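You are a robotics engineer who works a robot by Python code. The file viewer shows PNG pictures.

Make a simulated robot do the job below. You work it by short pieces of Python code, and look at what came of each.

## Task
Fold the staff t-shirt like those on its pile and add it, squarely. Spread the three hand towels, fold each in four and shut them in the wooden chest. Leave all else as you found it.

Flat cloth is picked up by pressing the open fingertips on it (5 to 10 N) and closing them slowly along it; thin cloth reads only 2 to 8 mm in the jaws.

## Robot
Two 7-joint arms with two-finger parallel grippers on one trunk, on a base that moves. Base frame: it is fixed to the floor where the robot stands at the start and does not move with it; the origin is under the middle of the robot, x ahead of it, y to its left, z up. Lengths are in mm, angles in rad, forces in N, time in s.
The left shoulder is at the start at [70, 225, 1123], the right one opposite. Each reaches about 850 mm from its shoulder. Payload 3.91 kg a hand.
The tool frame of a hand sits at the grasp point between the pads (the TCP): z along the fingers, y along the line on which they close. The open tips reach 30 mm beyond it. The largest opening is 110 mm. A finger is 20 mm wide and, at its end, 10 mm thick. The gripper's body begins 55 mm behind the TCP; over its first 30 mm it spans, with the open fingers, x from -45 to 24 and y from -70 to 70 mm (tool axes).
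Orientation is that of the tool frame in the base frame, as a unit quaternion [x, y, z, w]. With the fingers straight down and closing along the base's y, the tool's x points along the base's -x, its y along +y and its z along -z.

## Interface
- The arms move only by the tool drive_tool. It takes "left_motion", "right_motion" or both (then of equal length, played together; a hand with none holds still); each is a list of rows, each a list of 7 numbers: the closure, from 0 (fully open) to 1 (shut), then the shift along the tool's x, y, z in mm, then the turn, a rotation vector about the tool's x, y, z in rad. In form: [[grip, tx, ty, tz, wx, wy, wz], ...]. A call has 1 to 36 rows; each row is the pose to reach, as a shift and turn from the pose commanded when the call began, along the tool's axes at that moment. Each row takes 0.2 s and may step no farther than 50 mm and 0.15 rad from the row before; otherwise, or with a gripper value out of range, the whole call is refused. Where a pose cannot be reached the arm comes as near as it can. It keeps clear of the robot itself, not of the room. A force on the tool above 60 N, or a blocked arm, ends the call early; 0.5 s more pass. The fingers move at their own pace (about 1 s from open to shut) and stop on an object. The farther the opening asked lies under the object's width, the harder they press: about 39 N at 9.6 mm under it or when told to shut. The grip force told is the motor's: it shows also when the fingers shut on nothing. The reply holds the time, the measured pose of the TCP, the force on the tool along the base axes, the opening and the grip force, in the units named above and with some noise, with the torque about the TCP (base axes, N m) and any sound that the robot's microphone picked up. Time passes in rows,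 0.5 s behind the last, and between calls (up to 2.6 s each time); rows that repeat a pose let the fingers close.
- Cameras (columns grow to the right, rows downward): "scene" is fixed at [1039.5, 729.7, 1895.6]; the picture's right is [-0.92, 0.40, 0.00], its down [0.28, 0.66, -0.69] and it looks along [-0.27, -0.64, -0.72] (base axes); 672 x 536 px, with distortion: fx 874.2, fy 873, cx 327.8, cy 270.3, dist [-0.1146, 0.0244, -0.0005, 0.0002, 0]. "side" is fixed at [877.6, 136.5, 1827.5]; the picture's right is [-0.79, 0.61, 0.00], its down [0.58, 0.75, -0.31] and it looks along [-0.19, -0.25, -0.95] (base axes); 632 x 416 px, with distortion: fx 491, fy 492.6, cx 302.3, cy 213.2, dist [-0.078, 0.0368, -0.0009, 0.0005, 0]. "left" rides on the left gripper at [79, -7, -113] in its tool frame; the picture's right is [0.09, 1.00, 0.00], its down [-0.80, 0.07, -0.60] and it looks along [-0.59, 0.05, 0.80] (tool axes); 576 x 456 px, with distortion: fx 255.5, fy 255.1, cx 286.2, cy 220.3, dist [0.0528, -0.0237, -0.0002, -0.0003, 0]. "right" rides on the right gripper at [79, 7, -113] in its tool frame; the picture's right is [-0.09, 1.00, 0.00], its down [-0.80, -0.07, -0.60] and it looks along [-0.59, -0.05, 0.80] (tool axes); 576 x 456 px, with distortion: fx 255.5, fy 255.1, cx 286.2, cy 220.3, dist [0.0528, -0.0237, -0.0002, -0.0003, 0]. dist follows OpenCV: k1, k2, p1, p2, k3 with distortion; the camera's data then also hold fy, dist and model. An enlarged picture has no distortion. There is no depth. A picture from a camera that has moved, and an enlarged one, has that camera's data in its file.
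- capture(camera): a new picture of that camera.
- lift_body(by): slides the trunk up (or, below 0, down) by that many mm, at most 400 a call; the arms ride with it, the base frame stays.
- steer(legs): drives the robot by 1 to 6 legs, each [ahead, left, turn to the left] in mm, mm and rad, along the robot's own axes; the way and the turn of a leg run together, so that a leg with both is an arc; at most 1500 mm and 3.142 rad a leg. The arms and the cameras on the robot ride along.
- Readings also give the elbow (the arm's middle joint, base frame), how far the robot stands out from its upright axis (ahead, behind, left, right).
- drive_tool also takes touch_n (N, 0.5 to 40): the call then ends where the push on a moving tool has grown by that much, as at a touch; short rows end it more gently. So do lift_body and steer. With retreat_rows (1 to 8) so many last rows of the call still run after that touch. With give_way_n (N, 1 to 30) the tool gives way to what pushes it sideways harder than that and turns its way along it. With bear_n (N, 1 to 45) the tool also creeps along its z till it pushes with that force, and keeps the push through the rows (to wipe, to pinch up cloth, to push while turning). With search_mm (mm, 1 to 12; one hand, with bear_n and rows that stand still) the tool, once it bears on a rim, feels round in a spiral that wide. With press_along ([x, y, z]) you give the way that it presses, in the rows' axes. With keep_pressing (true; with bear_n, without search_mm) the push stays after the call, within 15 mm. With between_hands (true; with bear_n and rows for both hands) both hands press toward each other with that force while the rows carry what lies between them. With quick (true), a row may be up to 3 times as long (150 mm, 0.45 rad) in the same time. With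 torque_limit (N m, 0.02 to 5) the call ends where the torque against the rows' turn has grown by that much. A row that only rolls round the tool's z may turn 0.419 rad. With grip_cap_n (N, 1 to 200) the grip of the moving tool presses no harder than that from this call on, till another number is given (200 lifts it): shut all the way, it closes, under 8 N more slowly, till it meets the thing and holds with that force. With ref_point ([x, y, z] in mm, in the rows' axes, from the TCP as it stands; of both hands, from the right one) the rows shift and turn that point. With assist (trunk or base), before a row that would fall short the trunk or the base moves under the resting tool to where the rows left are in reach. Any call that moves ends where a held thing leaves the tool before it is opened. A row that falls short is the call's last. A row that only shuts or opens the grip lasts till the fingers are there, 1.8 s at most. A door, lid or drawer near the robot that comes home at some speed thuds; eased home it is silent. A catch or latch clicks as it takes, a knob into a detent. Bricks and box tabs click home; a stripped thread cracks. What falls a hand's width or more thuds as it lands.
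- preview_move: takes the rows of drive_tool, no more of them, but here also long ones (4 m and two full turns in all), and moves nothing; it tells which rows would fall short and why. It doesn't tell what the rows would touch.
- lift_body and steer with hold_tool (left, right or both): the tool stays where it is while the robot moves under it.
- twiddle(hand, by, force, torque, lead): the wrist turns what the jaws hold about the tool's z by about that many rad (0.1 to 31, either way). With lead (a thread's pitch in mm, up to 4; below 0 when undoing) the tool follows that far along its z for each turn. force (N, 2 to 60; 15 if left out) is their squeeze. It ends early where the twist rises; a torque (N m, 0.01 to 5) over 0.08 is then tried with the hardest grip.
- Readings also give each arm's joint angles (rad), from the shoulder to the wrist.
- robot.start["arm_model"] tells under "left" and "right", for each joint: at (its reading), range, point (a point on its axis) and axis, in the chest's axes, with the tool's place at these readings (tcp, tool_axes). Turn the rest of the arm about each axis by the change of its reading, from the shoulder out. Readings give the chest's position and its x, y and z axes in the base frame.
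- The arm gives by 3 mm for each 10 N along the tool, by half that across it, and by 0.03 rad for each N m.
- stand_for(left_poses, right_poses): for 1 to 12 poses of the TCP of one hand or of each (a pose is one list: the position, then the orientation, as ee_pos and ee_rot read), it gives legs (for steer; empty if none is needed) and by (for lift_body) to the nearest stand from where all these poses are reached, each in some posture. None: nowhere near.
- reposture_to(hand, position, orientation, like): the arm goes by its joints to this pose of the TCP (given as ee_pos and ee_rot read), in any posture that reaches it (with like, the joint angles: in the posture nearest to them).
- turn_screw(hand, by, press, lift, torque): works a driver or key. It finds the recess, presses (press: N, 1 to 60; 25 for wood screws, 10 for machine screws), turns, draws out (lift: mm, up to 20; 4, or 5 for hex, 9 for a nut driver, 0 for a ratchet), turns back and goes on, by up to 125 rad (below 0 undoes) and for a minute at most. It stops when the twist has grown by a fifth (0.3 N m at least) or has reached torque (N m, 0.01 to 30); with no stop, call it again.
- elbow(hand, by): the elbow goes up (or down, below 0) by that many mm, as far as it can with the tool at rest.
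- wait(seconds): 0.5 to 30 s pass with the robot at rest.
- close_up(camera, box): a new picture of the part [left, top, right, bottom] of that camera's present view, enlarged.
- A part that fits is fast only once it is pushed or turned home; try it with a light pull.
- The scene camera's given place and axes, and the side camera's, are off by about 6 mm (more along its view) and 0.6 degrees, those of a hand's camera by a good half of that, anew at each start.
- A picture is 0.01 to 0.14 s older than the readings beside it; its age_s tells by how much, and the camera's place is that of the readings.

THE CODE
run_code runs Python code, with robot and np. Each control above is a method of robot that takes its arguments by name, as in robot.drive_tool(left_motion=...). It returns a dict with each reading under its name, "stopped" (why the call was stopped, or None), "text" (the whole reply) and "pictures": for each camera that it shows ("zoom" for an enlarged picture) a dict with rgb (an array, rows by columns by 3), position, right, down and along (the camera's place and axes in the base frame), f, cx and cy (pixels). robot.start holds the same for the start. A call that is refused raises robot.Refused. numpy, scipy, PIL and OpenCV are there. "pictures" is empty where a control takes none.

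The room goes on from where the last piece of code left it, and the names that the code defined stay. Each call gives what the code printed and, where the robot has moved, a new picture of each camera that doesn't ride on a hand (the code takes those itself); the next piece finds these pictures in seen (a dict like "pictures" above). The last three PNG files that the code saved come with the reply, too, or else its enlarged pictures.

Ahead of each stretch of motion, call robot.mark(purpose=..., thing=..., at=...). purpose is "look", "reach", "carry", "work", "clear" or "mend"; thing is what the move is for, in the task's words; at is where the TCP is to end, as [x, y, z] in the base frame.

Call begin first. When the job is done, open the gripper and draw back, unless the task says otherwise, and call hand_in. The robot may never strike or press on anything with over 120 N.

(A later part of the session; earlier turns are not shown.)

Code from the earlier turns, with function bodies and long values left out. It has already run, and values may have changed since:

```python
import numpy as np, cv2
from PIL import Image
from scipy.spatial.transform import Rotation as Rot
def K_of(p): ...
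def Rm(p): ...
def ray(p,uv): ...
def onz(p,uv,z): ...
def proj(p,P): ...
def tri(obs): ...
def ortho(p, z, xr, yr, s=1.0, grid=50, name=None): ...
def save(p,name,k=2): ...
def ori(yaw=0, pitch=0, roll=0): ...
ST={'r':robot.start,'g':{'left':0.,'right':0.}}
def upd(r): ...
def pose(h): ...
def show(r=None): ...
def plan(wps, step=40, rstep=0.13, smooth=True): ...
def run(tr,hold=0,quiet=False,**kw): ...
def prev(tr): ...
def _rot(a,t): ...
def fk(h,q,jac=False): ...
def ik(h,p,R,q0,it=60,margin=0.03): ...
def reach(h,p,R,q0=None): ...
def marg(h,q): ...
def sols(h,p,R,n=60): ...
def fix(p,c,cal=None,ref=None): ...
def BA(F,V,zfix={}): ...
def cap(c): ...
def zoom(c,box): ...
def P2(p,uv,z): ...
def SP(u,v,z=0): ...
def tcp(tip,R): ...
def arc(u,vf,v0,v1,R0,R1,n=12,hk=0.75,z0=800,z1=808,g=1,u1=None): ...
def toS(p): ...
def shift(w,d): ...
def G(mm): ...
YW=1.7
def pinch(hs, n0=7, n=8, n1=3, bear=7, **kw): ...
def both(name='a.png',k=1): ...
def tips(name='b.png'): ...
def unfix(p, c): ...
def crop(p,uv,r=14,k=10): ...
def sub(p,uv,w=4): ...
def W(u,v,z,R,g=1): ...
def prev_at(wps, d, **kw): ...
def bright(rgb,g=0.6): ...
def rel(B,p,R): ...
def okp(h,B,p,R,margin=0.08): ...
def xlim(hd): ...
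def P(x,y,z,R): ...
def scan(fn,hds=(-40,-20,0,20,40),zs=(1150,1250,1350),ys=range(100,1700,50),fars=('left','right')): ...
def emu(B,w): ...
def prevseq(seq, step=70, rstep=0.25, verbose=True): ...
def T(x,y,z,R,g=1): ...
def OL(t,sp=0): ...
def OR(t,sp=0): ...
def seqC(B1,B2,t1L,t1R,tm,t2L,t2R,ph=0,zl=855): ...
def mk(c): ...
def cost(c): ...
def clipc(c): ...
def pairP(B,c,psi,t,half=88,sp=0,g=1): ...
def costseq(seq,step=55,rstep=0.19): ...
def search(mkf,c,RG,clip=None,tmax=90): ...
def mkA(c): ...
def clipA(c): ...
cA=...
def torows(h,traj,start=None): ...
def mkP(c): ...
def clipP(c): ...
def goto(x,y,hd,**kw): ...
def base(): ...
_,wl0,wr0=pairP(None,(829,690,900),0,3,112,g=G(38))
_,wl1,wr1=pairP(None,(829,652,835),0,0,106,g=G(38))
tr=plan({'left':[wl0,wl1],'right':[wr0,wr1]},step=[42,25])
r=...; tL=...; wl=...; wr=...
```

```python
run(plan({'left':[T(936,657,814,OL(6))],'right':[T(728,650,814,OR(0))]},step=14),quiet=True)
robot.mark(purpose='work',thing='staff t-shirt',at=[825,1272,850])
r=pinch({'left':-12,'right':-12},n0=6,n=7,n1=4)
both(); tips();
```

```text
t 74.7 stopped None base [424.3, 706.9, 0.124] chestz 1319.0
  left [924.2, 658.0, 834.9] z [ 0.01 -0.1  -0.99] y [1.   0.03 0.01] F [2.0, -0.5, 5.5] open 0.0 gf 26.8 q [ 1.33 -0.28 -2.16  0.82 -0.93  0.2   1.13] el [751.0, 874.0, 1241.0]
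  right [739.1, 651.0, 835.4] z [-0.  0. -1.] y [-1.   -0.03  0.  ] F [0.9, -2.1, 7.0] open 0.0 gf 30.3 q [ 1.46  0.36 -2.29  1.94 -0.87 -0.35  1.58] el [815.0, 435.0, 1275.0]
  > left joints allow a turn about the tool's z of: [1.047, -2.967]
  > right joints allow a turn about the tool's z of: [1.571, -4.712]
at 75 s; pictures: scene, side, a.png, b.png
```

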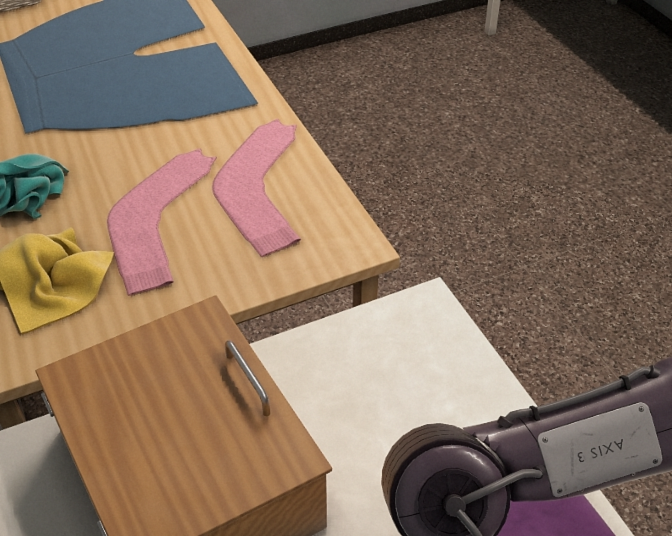

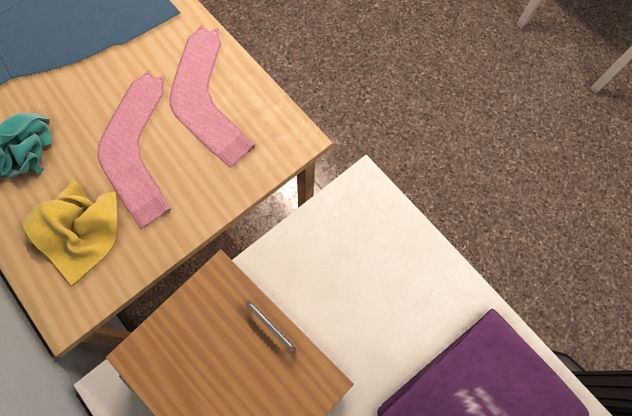

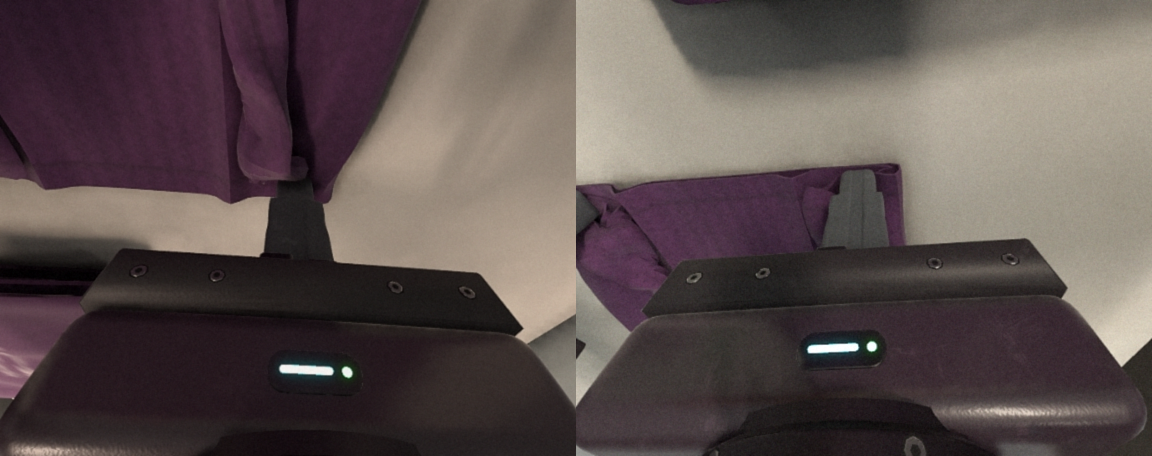

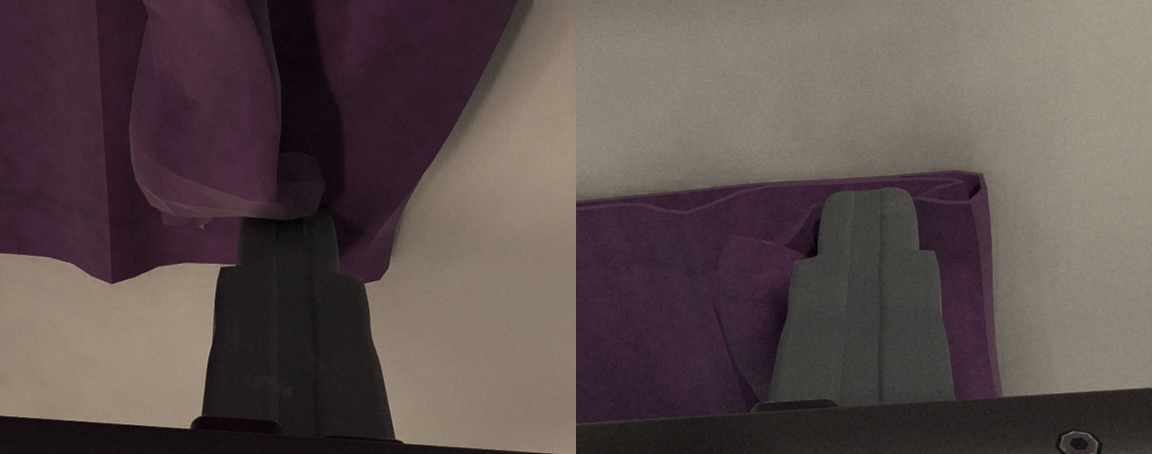

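```python
robot.mark(purpose='mend',thing='staff t-shirt',at=[936,657,850])
n=6
rows=[[1+(G(38)-1)*(i+1)/n,0,12*(i+1)/n,0,0,0,0] for i in range(n)]+[[G(38),0,12,0,0,0,0]]*2+[[G(46),0,12,-14,0,0,0],[G(55),0,12,-30,0,0,0]]
r=upd(robot.drive_tool(left_motion=rows,right_motion=rows)); ST['g']={'left':G(55),'right':G(55)}; show()
a,b=both()
za=zoom('left',[170,40,420,238]); zb=zoom('right',[150,70,380,252])
Image.fromarray(bright(np.hstack([za['rgb'],zb['rgb']]))).save('b.png')
i1=ortho(za,805,(850,1020),(560,760),3,25); i2=ortho(zb,805,(650,820),(560,760),3,25); Image.fromarray(bright(np.hstack([i1,i2]))).save('c.png')
```

```text
t 78.1 stopped None base [424.3, 706.9, 0.124] chestz 1319.6
  left [936.0, 661.3, 862.6] z [ 0.01 -0.1  -0.99] y [1.   0.03 0.01] F [1.2, -0.1, -1.0] open 54.4 gf 0.1 q [ 1.36 -0.24 -2.06  0.83 -1.01  0.17  1.08] el [756.0, 884.0, 1251.0]
  right [728.2, 649.7, 862.4] z [ 0.  0. -1.] y [-1.   -0.03  0.  ] F [0.0, 0.3, -1.9] open 54.7 gf 0.1 q [ 1.44  0.43 -2.17  2.03 -1.01 -0.4   1.62] el [809.0, 415.0, 1271.0]
  > left joints allow a turn about the tool's z of: [1.745, -2.793]
  > right joints allow a turn about the tool's z of: [1.571, -4.712]
at 78 s; pictures: scene, side, a.png, b.png, c.png
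```

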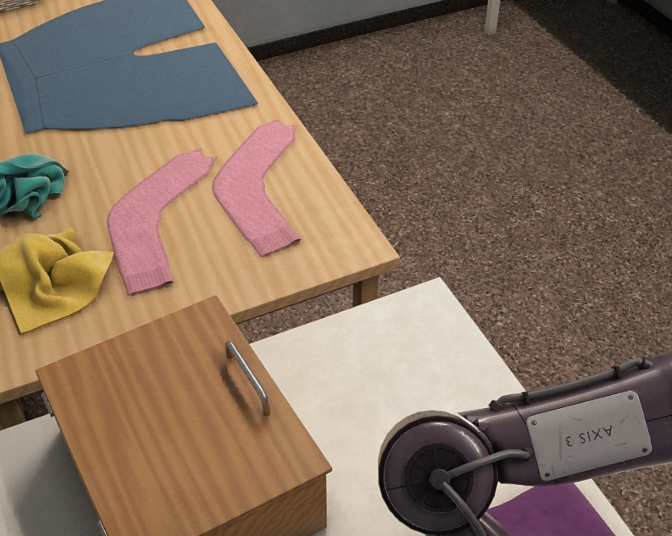

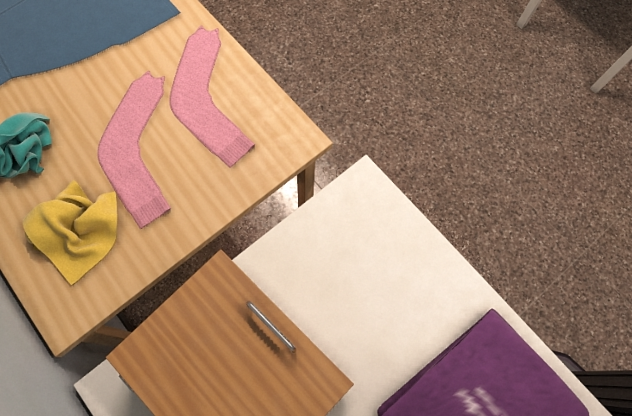

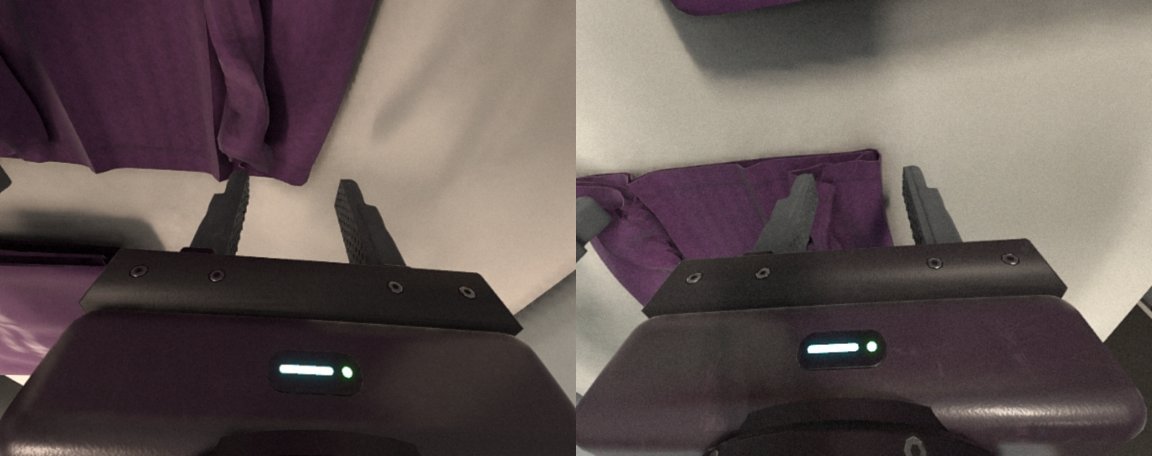

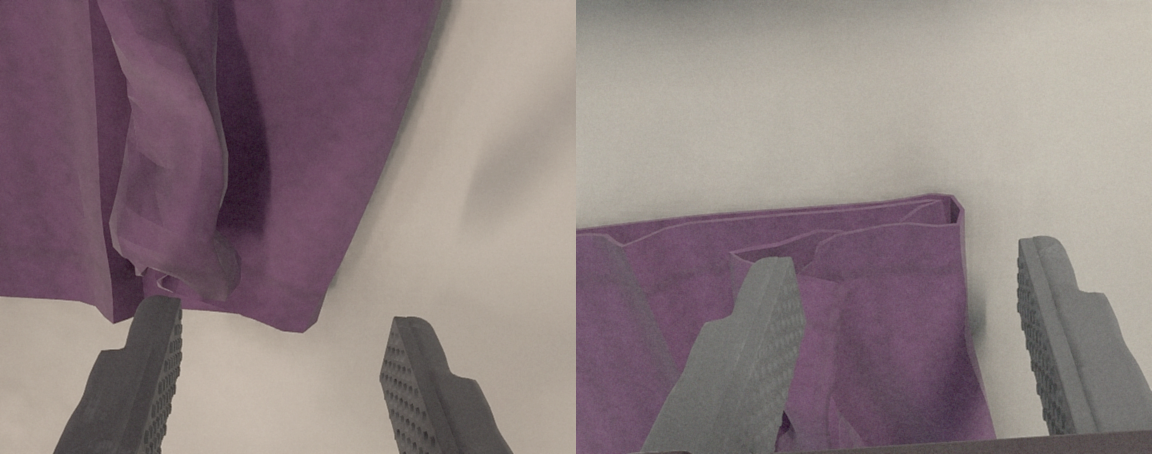

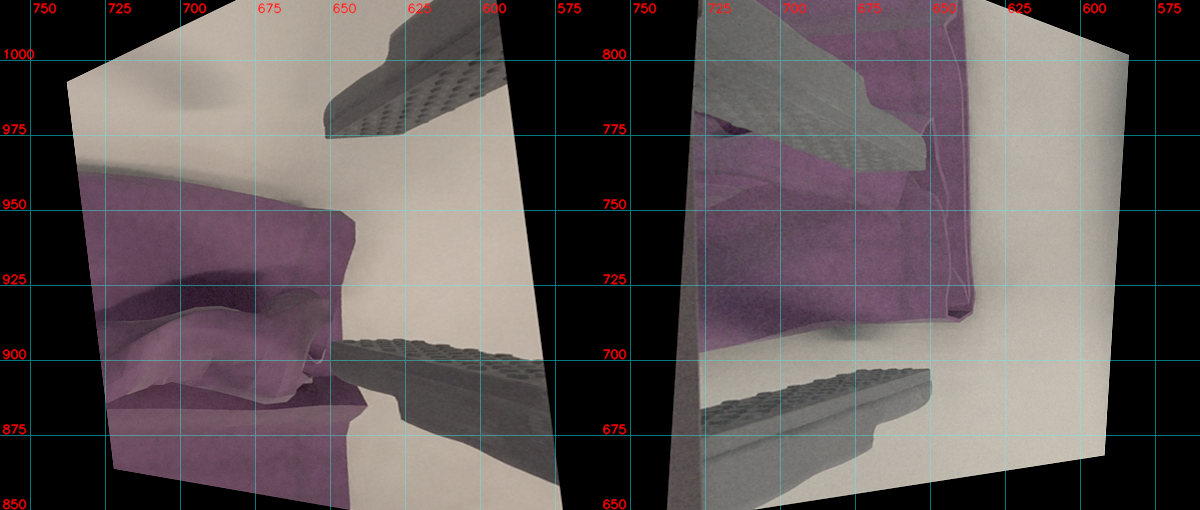

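```python
def RY(d): return Rot.from_euler('y',d,degrees=True)
RLh=RY(6)*OL(8); RRh=RY(-6)*OR(0)
tr=plan({'left':[T(929,660,813,RLh,G(55))],'right':[T(733,653,813,RRh,G(55))]},step=12)
r=prev(plan({'left':[T(929,660,803,RLh,G(55))],'right':[T(733,653,803,RRh,G(55))]},step=12))
if 'every row' in r['text']:
    robot.mark(purpose='mend',thing='staff t-shirt',at=[929,660,835])
    run(tr,quiet=True)
    r=pinch({'left':-15,'right':-15},n0=7,n=10,n1=4,bear=9)
    both(); tips();
```

```text
3 rows: every row is in reach
t 83.4 stopped None base [424.3, 706.9, 0.124] chestz 1319.7
  left [916.7, 662.0, 835.4] z [-0.11 -0.14 -0.98] y [ 0.99  0.03 -0.11] F [1.6, 0.1, 9.0] open 6.8 gf 31.9 q [ 1.28 -0.29 -2.08  0.68 -1.03  0.3   1.  ] el [746.0, 869.0, 1228.0]
  right [744.8, 654.9, 835.1] z [ 0.1   0.01 -0.99] y [-0.99 -0.03 -0.1 ] F [-1.3, 0.0, 8.5] open 8.2 gf 10.2 q [ 1.38  0.39 -2.21  1.95 -0.95 -0.52  1.57] el [808.0, 425.0, 1253.0]
  > left joints allow a turn about the tool's z of: [4.363, -2.793]
  > right joints allow a turn about the tool's z of: [1.745, -4.712]
at 83 s; pictures: scene, side, a.png, b.png
```

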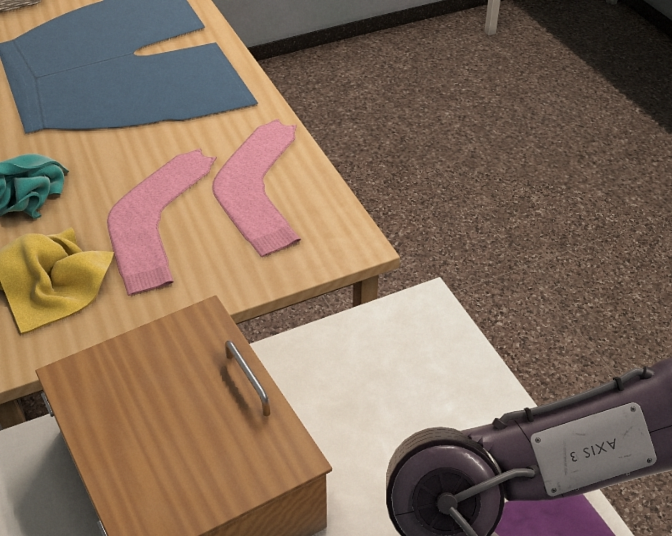

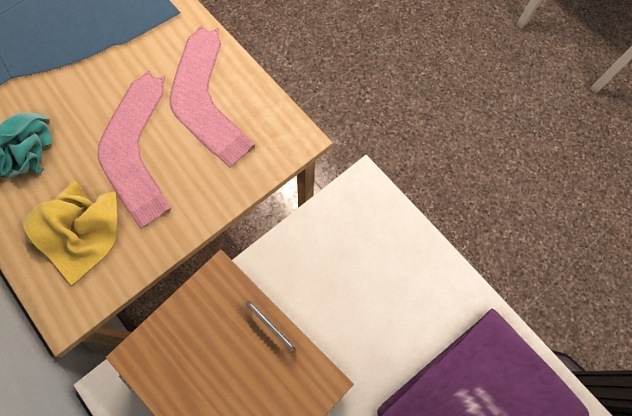

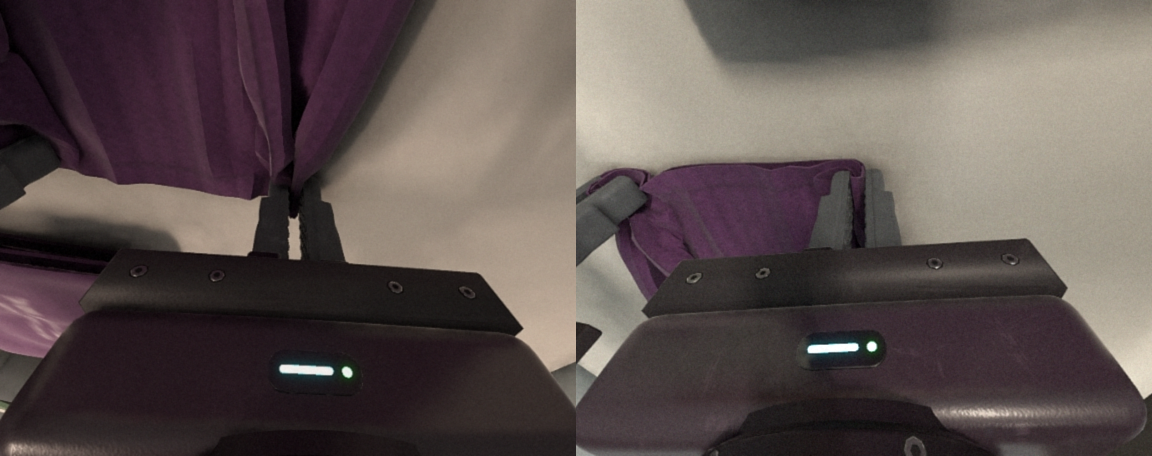

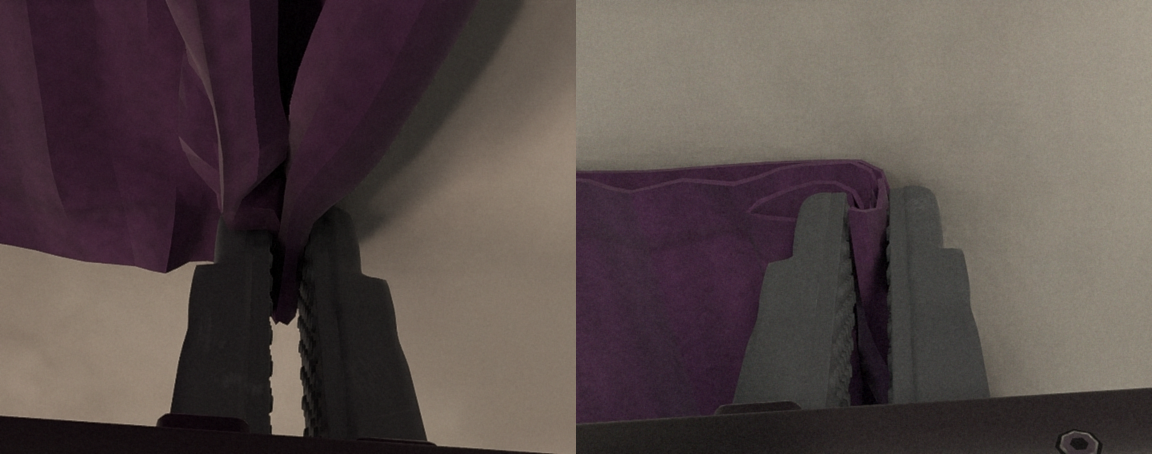

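```python
def RX(d): return Rot.from_euler('x',d,degrees=True)
RL2=RY(8)*OL(12); RR2=RY(-15)*OR(0)
wl=[T(920,659,813,RL2,1),T(933,659,813,RL2,1),T(934,659,813,RL2,G(16)),T(940,659,813,RL2,G(26)),T(950,660,816,RY(2)*OL(12),G(30)),T(930,668,870,OL(12),G(45)),T(918,672,875,ori(180+YW,0),G(55))]
wr=[T(742,654,813,RR2,1),T(728,654,813,RR2,1),T(727,654,813,RR2,G(16)),T(721,654,813,RR2,G(26)),T(708,654,816,RR2,G(30)),T(722,660,870,OR(0),G(45)),T(740,664,875,ori(180+YW,0),G(55))]
tr=plan({'left':wl,'right':wr},step=[12,8,0.5,3,8,30,30],rstep=0.145)
r=prev(tr)
if 'every row' in r['text']:
    robot.mark(purpose='mend',thing='staff t-shirt',at=wl[-1][0].tolist())
    run(tr); a,b=both()
    i1=ortho(a,805,(800,1020),(560,760),3,25); i2=ortho(b,805,(650,870),(560,760),3,25); Image.fromarray(bright(np.hstack([i1,i2]))).save('c.png')
```

```text
22 rows: every row is in reach
t 88.4 stopped None base [424.3, 706.9, 0.124] chestz 1319.6
  left [916.9, 672.1, 902.7] z [ 0.01  0.   -1.  ] y [ 0.03 -1.    0.  ] F [-0.9, 0.2, 0.6] open 54.7 gf 0.1 q [ 1.52 -0.24 -2.11  1.03 -1.08  0.21 -0.32] el [763.0, 887.0, 1295.0]
  right [741.7, 663.2, 901.4] z [-0. -0. -1.] y [ 0.03 -1.    0.  ] F [2.4, -3.0, -1.5] open 55.4 gf 0.1 q [ 1.65  0.33 -2.25  2.09 -0.96 -0.24  0.18] el [819.0, 444.0, 1331.0]
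  > left joints allow a turn about the tool's z of: [1.571, -3.665]
  > right joints allow a turn about the tool's z of: [2.967, -3.316]
at 88 s; pictures: scene, side, a.png, c.png
```

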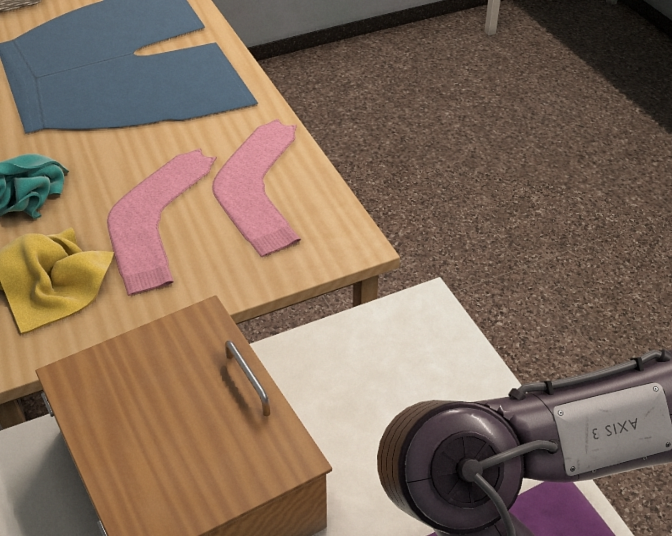

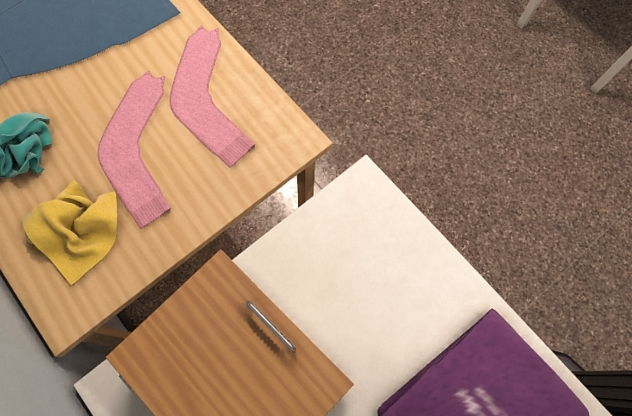

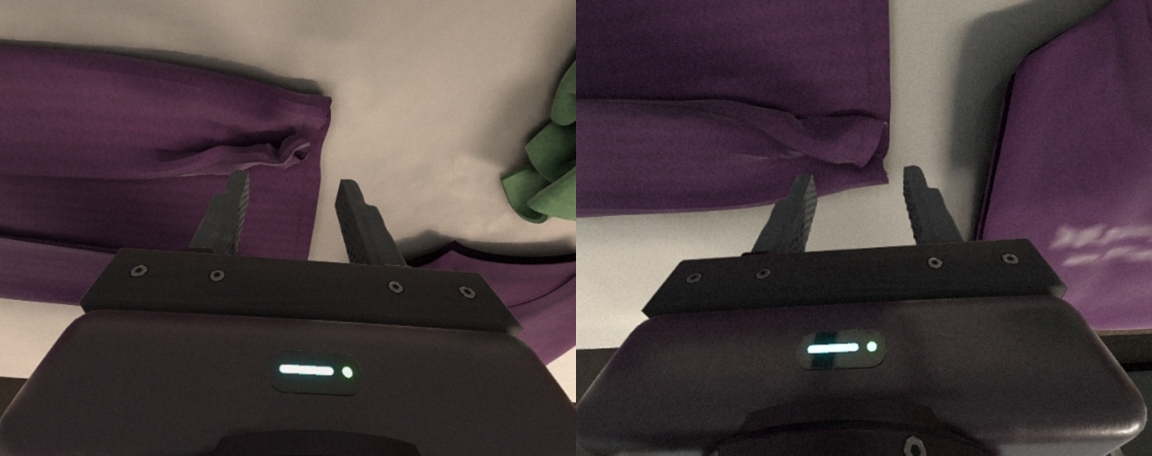

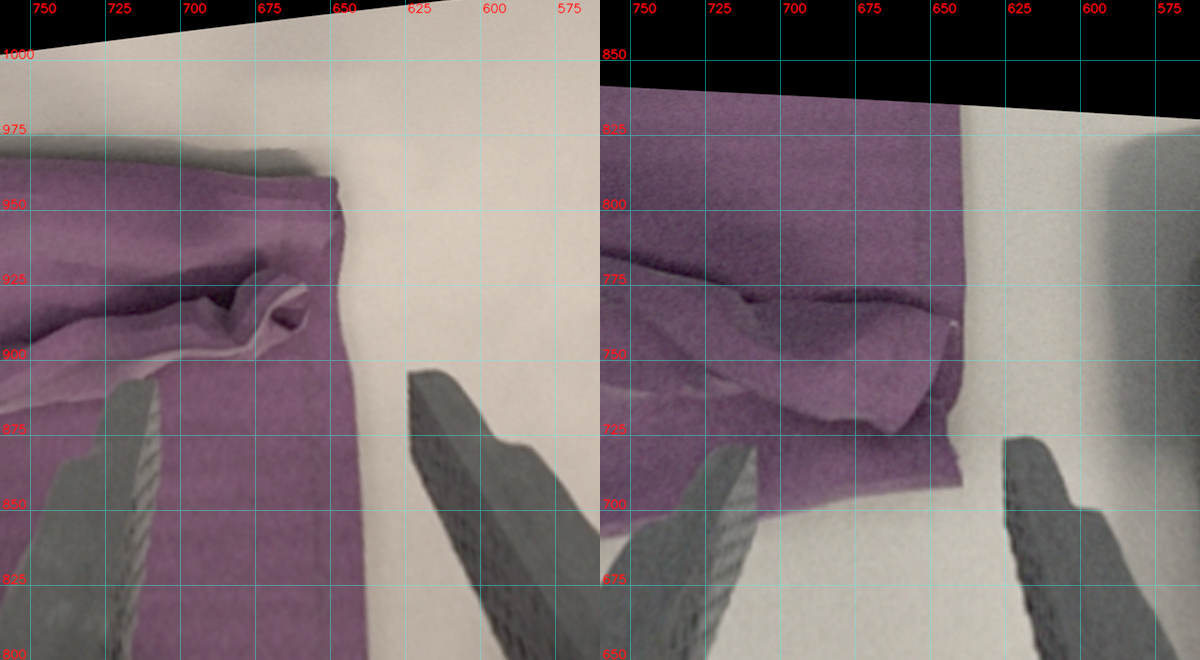

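```python
def H180(roll=0,pit=0): return RX(roll)*RY(-pit)*ori(180+YW,0)   # roll>0: fingers lean to +y ; pit>0: fingers lean to +x
for pit in(0,6,12,18):
    RLh=H180(5,pit); RRh=H180(5,0)
    r=prev(plan({'left':[T(939,666,813,RLh,G(50)),T(939,666,802,RLh),T(939,686,802,RLh)],'right':[T(724,659,813,RRh,G(50)),T(724,659,802,RRh),T(724,679,802,RRh)]},step=20))
    if 'every row' in r['text']: break
if 'every row' in r['text']:
    print(pit)
    robot.mark(purpose='reach',thing='staff t-shirt',at=[939,666,835])
    run(plan({'left':[T(938,666,813,RLh,G(50))],'right':[T(724,659,813,RRh,G(50))]},step=20),quiet=True)
    robot.mark(purpose='work',thing='staff t-shirt',at=[825,1272,850])
    r=pinch({'left':-20,'right':-20},n0=7,n=9,n1=4,bear=9)
    both(); tips();
```

```text
5 rows: left hand would fall short: row 3, 4, 5 (row 3: the arm would meet the robot's body; short by 19.0 mm and 0.017 rad; the last pose is in reach with the trunk moved by -50.0 mm; with assist the robot looks for a place from which the rows are in reach)
5 rows: every row is in reach
6
t 95.9 stopped None base [424.3, 706.8, 0.124] chestz 1319.9
  left [935.4, 683.5, 835.3] z [ 0.1   0.09 -0.99] y [ 0.03 -1.   -0.09] F [0.3, -3.9, 8.7] open 8.2 gf 10.4 q [ 0.84 -0.21 -1.    0.68 -1.13 -1.07 -1.26] el [699.0, 886.0, 1135.0]
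  right [723.4, 677.0, 833.3] z [-0.    0.09 -1.  ] y [ 0.03 -1.   -0.09] F [1.0, -4.2, 10.0] open 7.1 gf 5.4 q [ 1.36  0.4  -2.19  1.95 -0.87 -0.43 -0.04] el [807.0, 423.0, 1249.0]
  > left joints allow a turn about the tool's z of: [2.443, -1.396]
  > right joints allow a turn about the tool's z of: [3.491, -3.142]
at 96 s; pictures: scene, side, a.png, b.png
```

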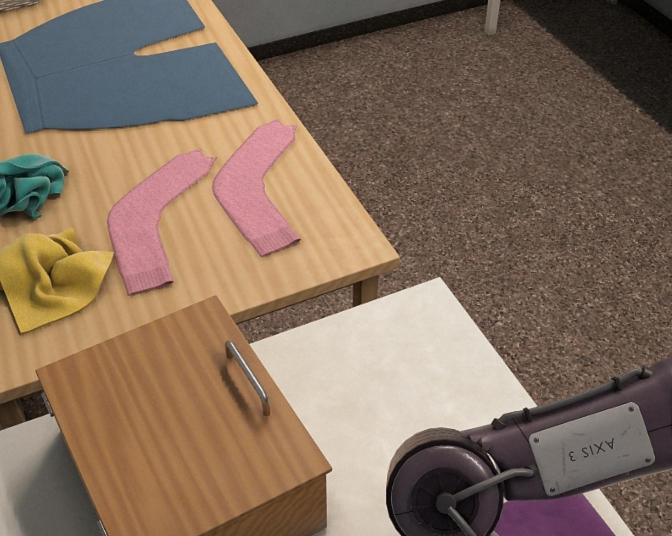

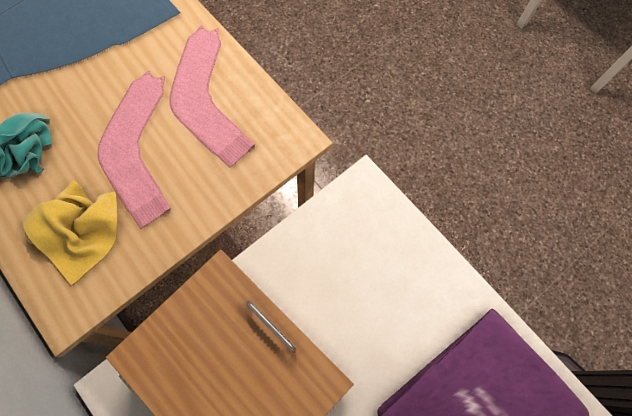

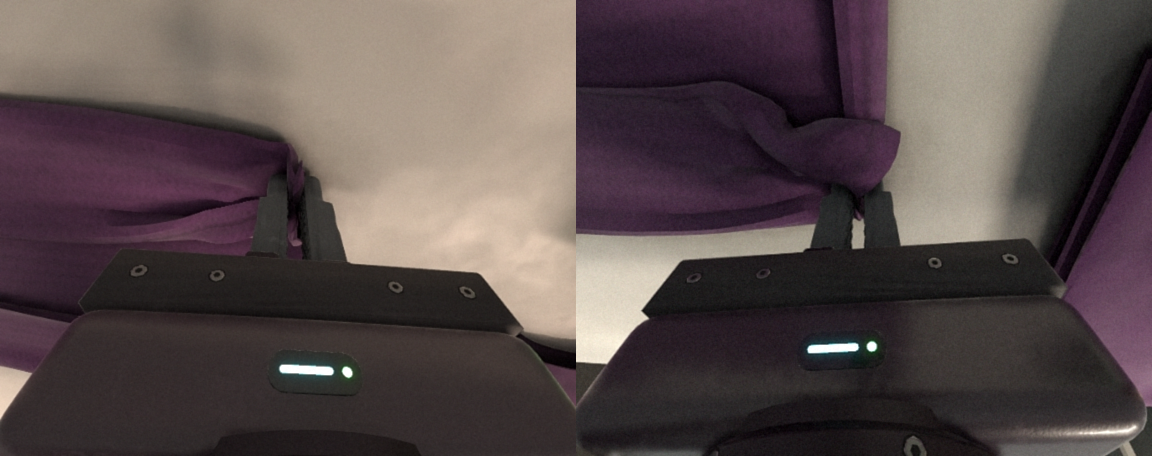

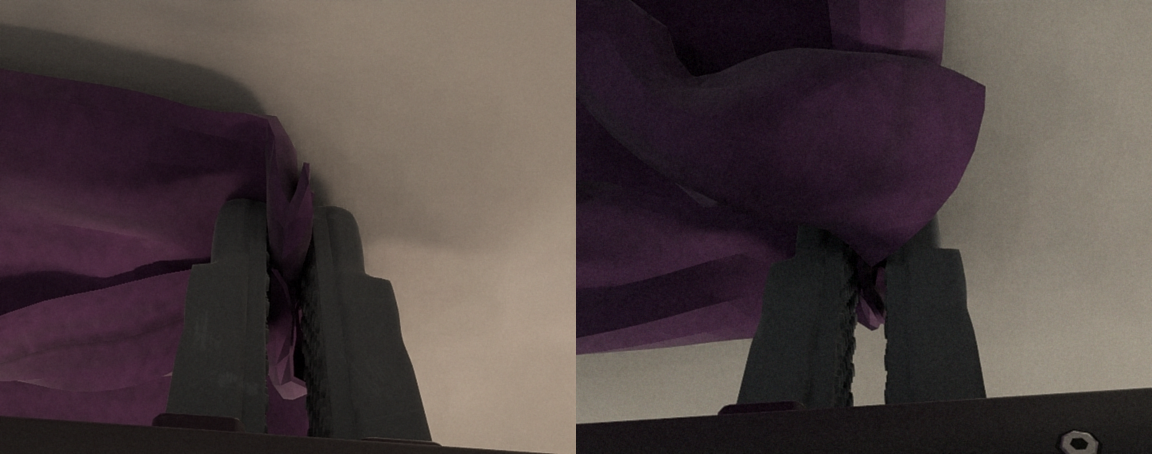

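```python
B1=base(); print(B1)
def hemseq(ride,rl):
    B2=(B1[0],B1[1]+ride,B1[2],B1[3])
    return [(B1,T(936,700,870,H180(0,6)),T(724,694,870,H180(0,0))),(B1,T(935,726,925,H180(-8,4)),T(723,720,925,H180(-8,0))),
            (B2,T(919,1270,828,H180(-rl,0)),T(707,1264,828,H180(-rl,0))),(B2,T(915,1310,880,H180(-10,0)),T(707,1304,880,H180(-10,0))),(B2,T(912,1290,803,H180(-6,0)),T(708,1284,803,H180(-6,0)))]
for ride,rl in((515,30),(530,25),(530,20),(600,30)):
    print(ride,rl); prevseq(hemseq(ride,rl),step=30,rstep=0.13)
```

```text
(425.92953736545786, 704.6147923457889, 6.967245657601619, 1319.9)
515 30
  wp rows [2, 5, 8, 11, 14] right hand would fall short: row 8..9 (row 8: the arm would meet the robot's body; short by 8.0 mm and 0.035 rad; another posture of the arm reaches the last pose)
530 25
  wp rows [2, 4, 8, 10, 13] every row is in reach
530 20
  wp rows [2, 5, 8, 10, 13] every row is in reach
600 30
  wp rows [2, 5, 8, 11, 14] every row is in reach
at 96 s; pictures: scene, side
```

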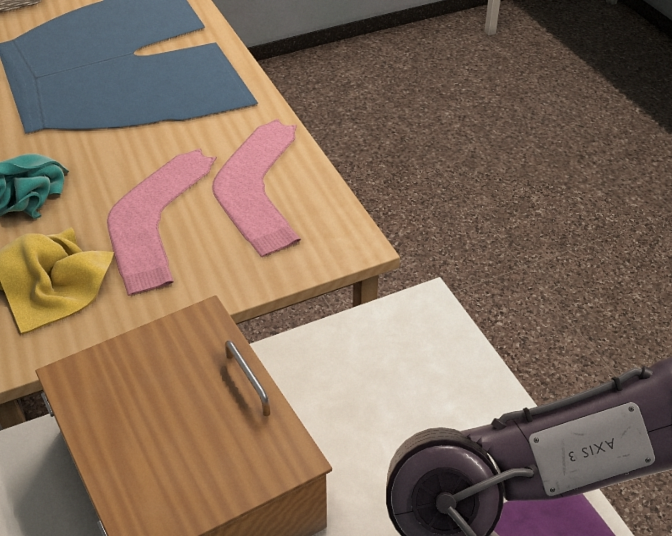

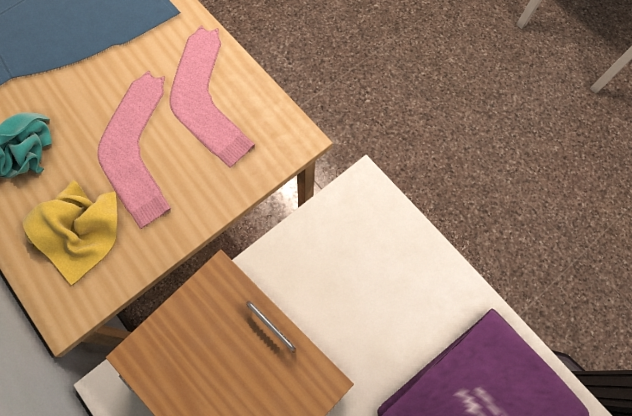

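```python
robot.mark(purpose='work',thing='staff t-shirt',at=[915,1272,850])
run(plan({'left':[T(937,696,865,H180(0,6)),T(936,718,922,H180(-8,4))],'right':[T(724,690,865,H180(0,0)),T(723,712,922,H180(-8,0))]},step=28))
r=ST['r']
if min(r['left_opening'],r['right_opening'])>2:
    B=base(); goto(B[0]-17,B[1]+533,B[2])
    tr=plan({'left':[T(916,1262,875,H180(-18,0)),T(915,1270,828,H180(-26,0))],'right':[T(703,1256,875,H180(-18,0)),T(702,1264,828,H180(-26,0))]},step=22)
    r=prev(tr)
    if 'every row' in r['text']: run(tr)
    a,b=both()
    i1=ortho(a,810,(650,1020),(950,1400),1.5,50); i2=ortho(b,810,(550,920),(950,1400),1.5,50); Image.fromarray(bright(np.hstack([i1,i2]))).save('c.png')
```

```text
t 99.5 stopped None base [424.3, 706.8, 0.124] chestz 1317.0
  left [933.3, 725.4, 949.1] z [ 0.07 -0.14 -0.99] y [ 0.03 -0.99  0.14] F [-0.6, -0.7, 0.3] open 7.8 gf 8.2 q [ 1.4   0.15 -1.68  1.29 -1.24 -0.12 -0.54] el [758.0, 998.0, 1264.0]
  right [721.5, 717.7, 947.7] z [ 0.   -0.14 -0.99] y [ 0.03 -0.99  0.14] F [1.6, 0.4, -2.6] open 4.1 gf 38.5 q [ 1.67  0.09 -2.03  2.02 -1.25 -0.05  0.42] el [821.0, 520.0, 1337.0]
  > left joints allow a turn about the tool's z of: [2.967, -3.665]
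  > right joints allow a turn about the tool's z of: [2.618, -3.665]
t 102.9 stopped None base [413.6, 1229.1, 0.12] chestz 1317.0
  left [917.0, 1248.1, 948.9] z [ 0.07 -0.14 -0.99] y [ 0.03 -0.99  0.14] F [-0.5, 0.8, 1.0] open 7.8 gf 8.3 q [ 1.4   0.15 -1.68  1.29 -1.24 -0.12 -0.54] el [741.0, 1523.0, 1264.0]
  right [705.3, 1240.3, 947.5] z [ 0.   -0.14 -0.99] y [ 0.03 -0.99  0.14] F [0.9, -0.4, -2.7] open 4.1 gf 38.9 q [ 1.67  0.09 -2.03  2.02 -1.25 -0.05  0.42] el [805.0, 1044.0, 1337.0]
5 rows: every row is in reach
t 105.7 stopped None base [413.5, 1229.5, 0.12] chestz 1316.7
  left [915.6, 1284.1, 854.4] z [ 0.   -0.44 -0.9 ] y [ 0.03 -0.9   0.44] F [-2.4, 1.9, 1.8] open 7.8 gf 8.1 q [ 1.17  0.32 -1.68  1.18 -0.91  0.09 -0.86] el [707.0, 1571.0, 1202.0]
  right [702.4, 1277.9, 855.3] z [ 0.   -0.44 -0.9 ] y [ 0.03 -0.9   0.44] F [1.0, -0.1, -0.8] open 4.1 gf 38.8 q [ 1.4  -0.35 -2.21  1.4  -1.4   0.07  0.3 ] el [761.0, 1165.0, 1257.0]
  > left joints allow a turn about the tool's z of: [2.793, -4.363]
  > right joints allow a turn about the tool's z of: [2.618, -0.175]
at 106 s; pictures: scene, side, a.png, c.png
```

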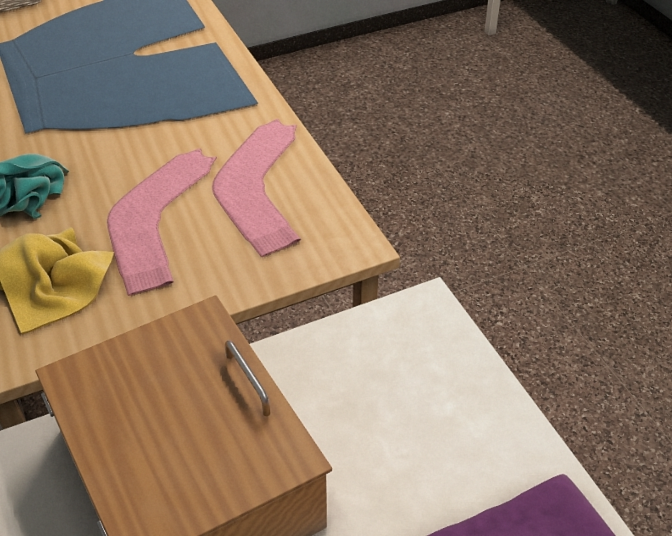

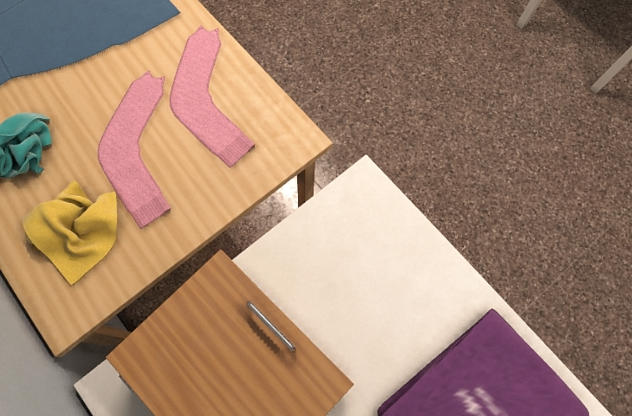

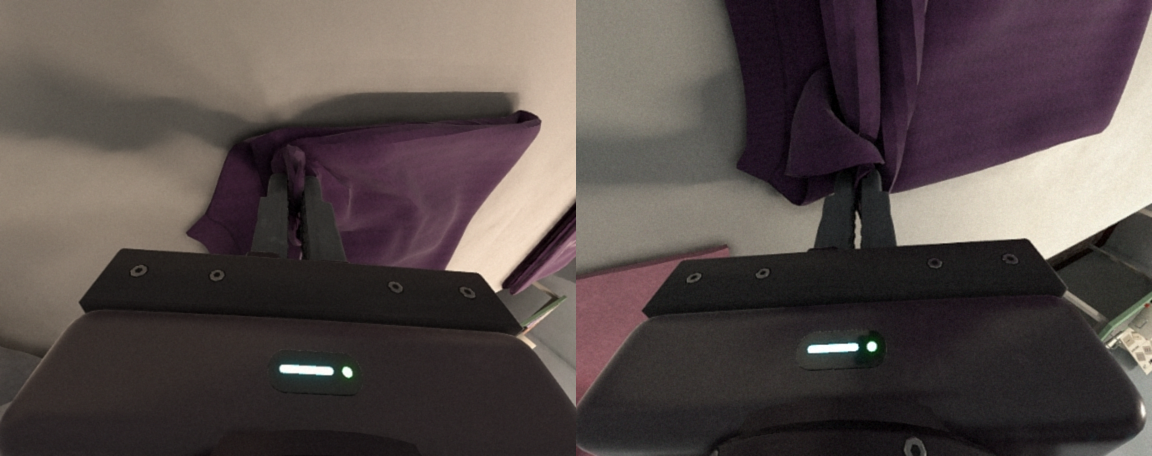

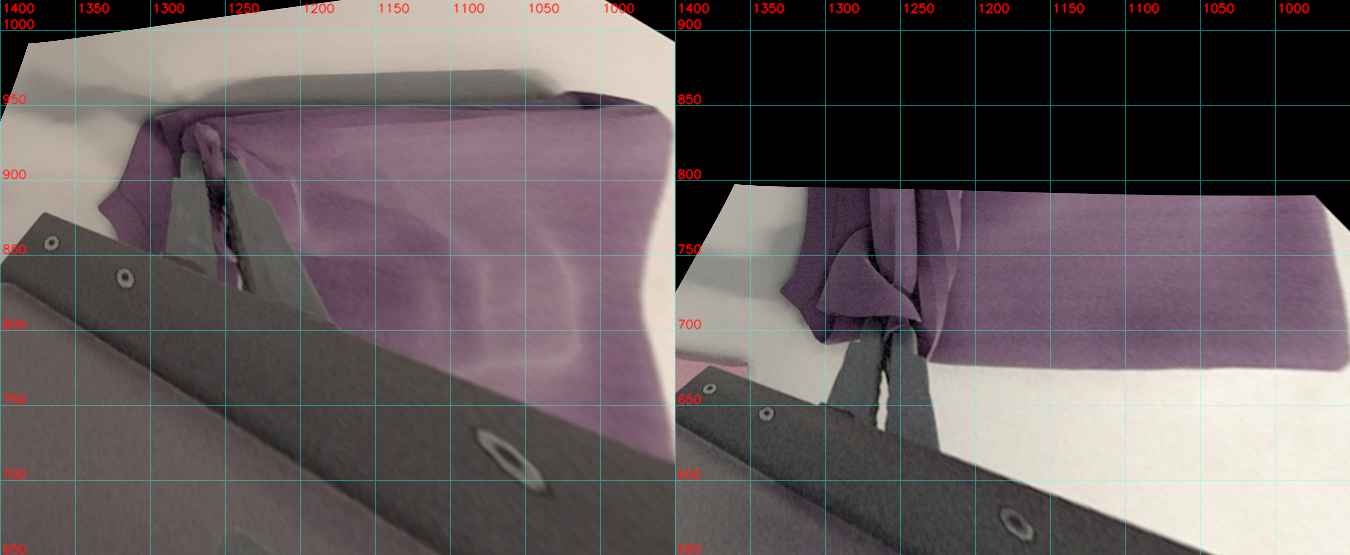

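```python
za=zoom('left',[170,90,400,272]); zb=zoom('right',[140,20,420,242])
Image.fromarray(bright(za['rgb'])).resize((1152,908),Image.LANCZOS).save('a.png');Image.fromarray(bright(zb['rgb'])).resize((1152,908),Image.LANCZOS).save('b.png')
for z in(805,812,820): print(z,onz(a,[(540,120),(525,111),(470,225)],z).round().tolist(),onz(b,[(530,130),(572,10)],z).round().tolist())
```

```text
805 [[948.0, 953.0, 805.0], [957.0, 997.0, 805.0], [800.0, 949.0, 805.0]] [[670.0, 936.0, 805.0], [783.0, 961.0, 805.0]]
812 [[950.0, 972.0, 812.0], [959.0, 1013.0, 812.0], [810.0, 968.0, 812.0]] [[675.0, 953.0, 812.0], [783.0, 978.0, 812.0]]
820 [[953.0, 993.0, 820.0], [961.0, 1032.0, 820.0], [820.0, 990.0, 820.0]] [[681.0, 973.0, 820.0], [783.0, 996.0, 820.0]]
at 108 s; pictures: a.png, b.png
```

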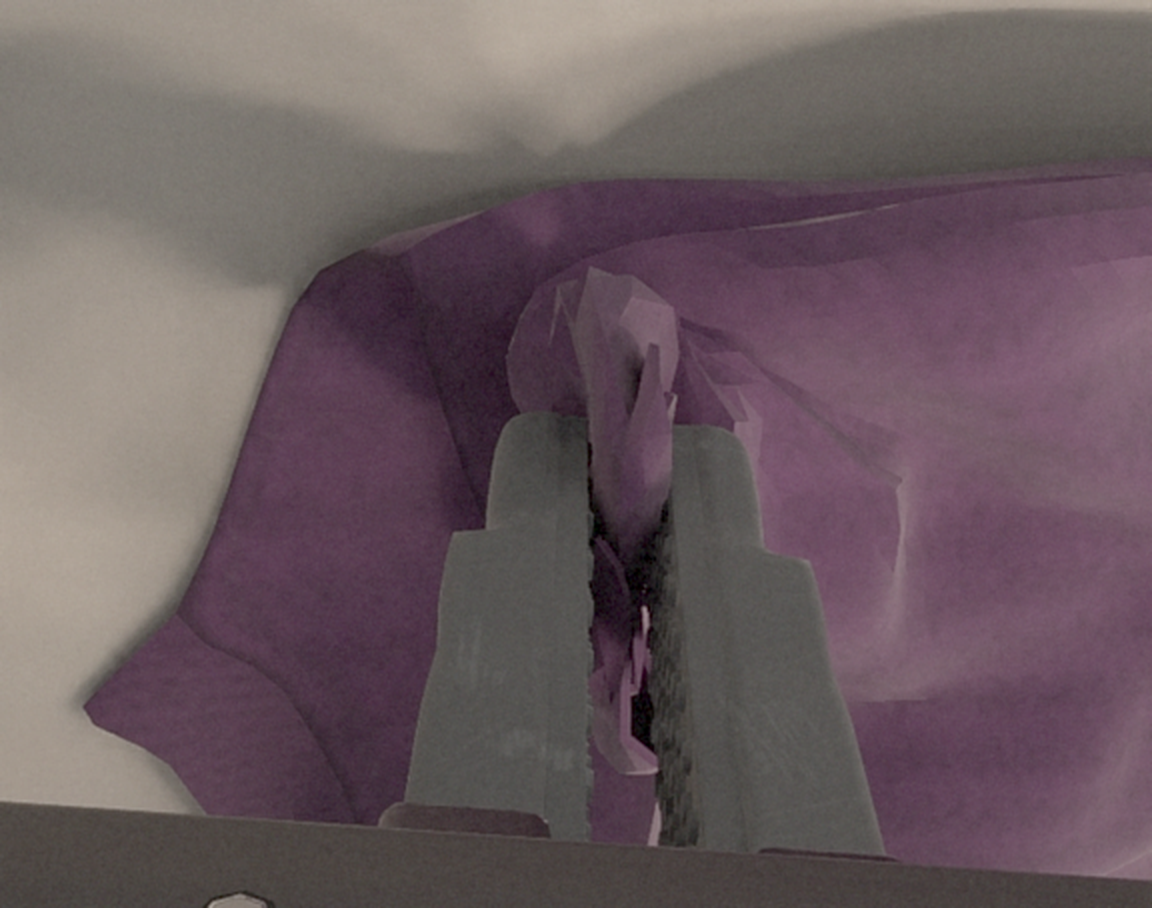

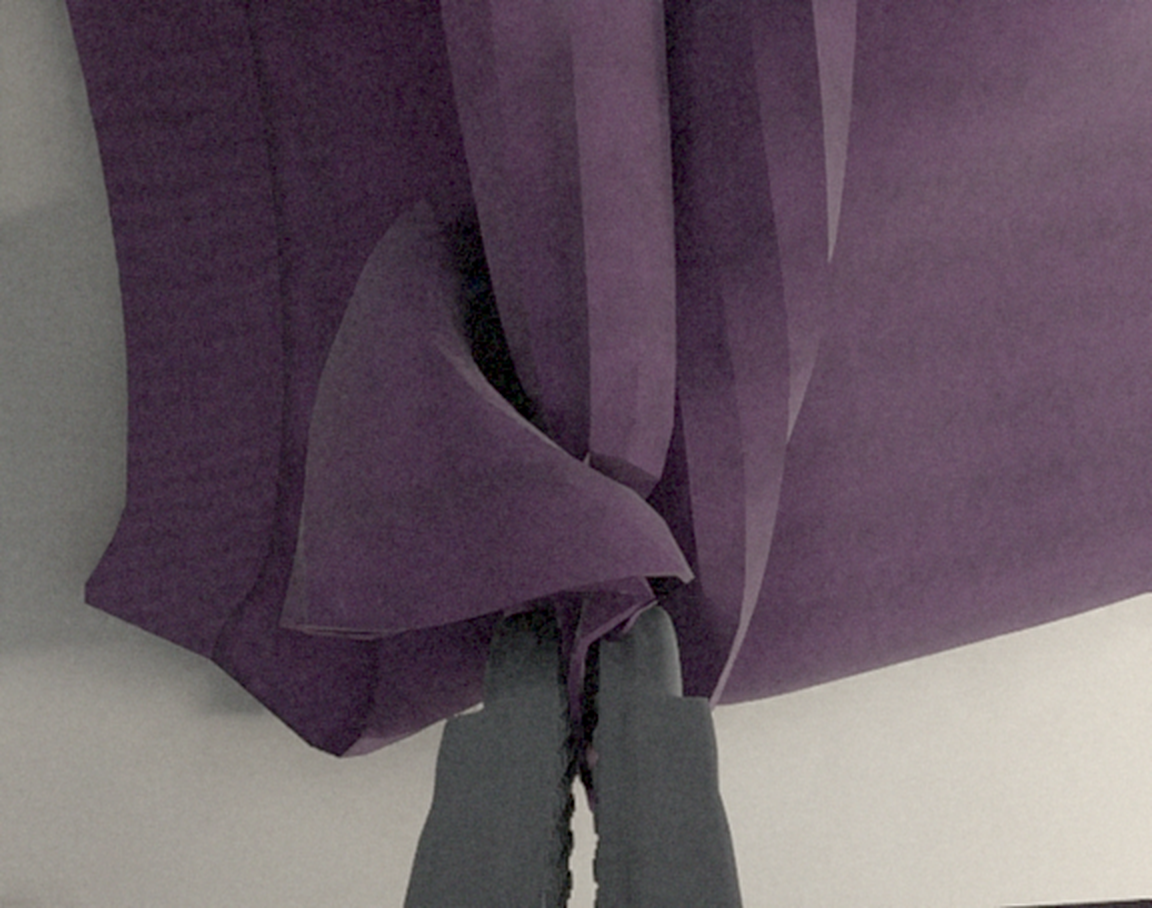

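```python
R26=H180(-26,0); R20=H180(-16,0)
wl=[T(916,1290,826,R26,1),T(916,1291,826,R26,G(16)),T(916,1296,826,R26,G(24)),T(916,1335,826,R20,G(26)),T(912,1335,870,H180(-10,0),G(45)),T(905,1290,960,H180(-6,0),G(62))]
wr=[T(704,1284,826,R26,1),T(704,1285,826,R26,G(16)),T(704,1290,826,R26,G(24)),T(704,1329,826,R20,G(26)),T(708,1329,870,H180(-10,0),G(45)),T(715,1284,960,H180(-6,0),G(62))]
tr=plan({'left':wl,'right':wr},step=[10,0.4,2.5,13,25,35])
r=prev(tr)
if 'every row' in r['text']:
    robot.mark(purpose='clear',thing='staff t-shirt',at=wl[-1][0].tolist())
    run(tr); a,b=both()
    i1=ortho(a,812,(650,1020),(950,1400),1.5,50); i2=ortho(b,812,(550,920),(950,1400),1.5,50); Image.fromarray(bright(np.hstack([i1,i2]))).save('c.png')
```

```text
14 rows: right hand would fall short: row 1, 2, 3, 4, 5, 6, 7 (row 1: the arm would meet the robot's body; short by 6.0 mm and 0.0 rad; another posture of the arm reaches the last pose; with assist the robot looks for a place from which the rows are in reach)
at 108 s; pictures: scene, side
```

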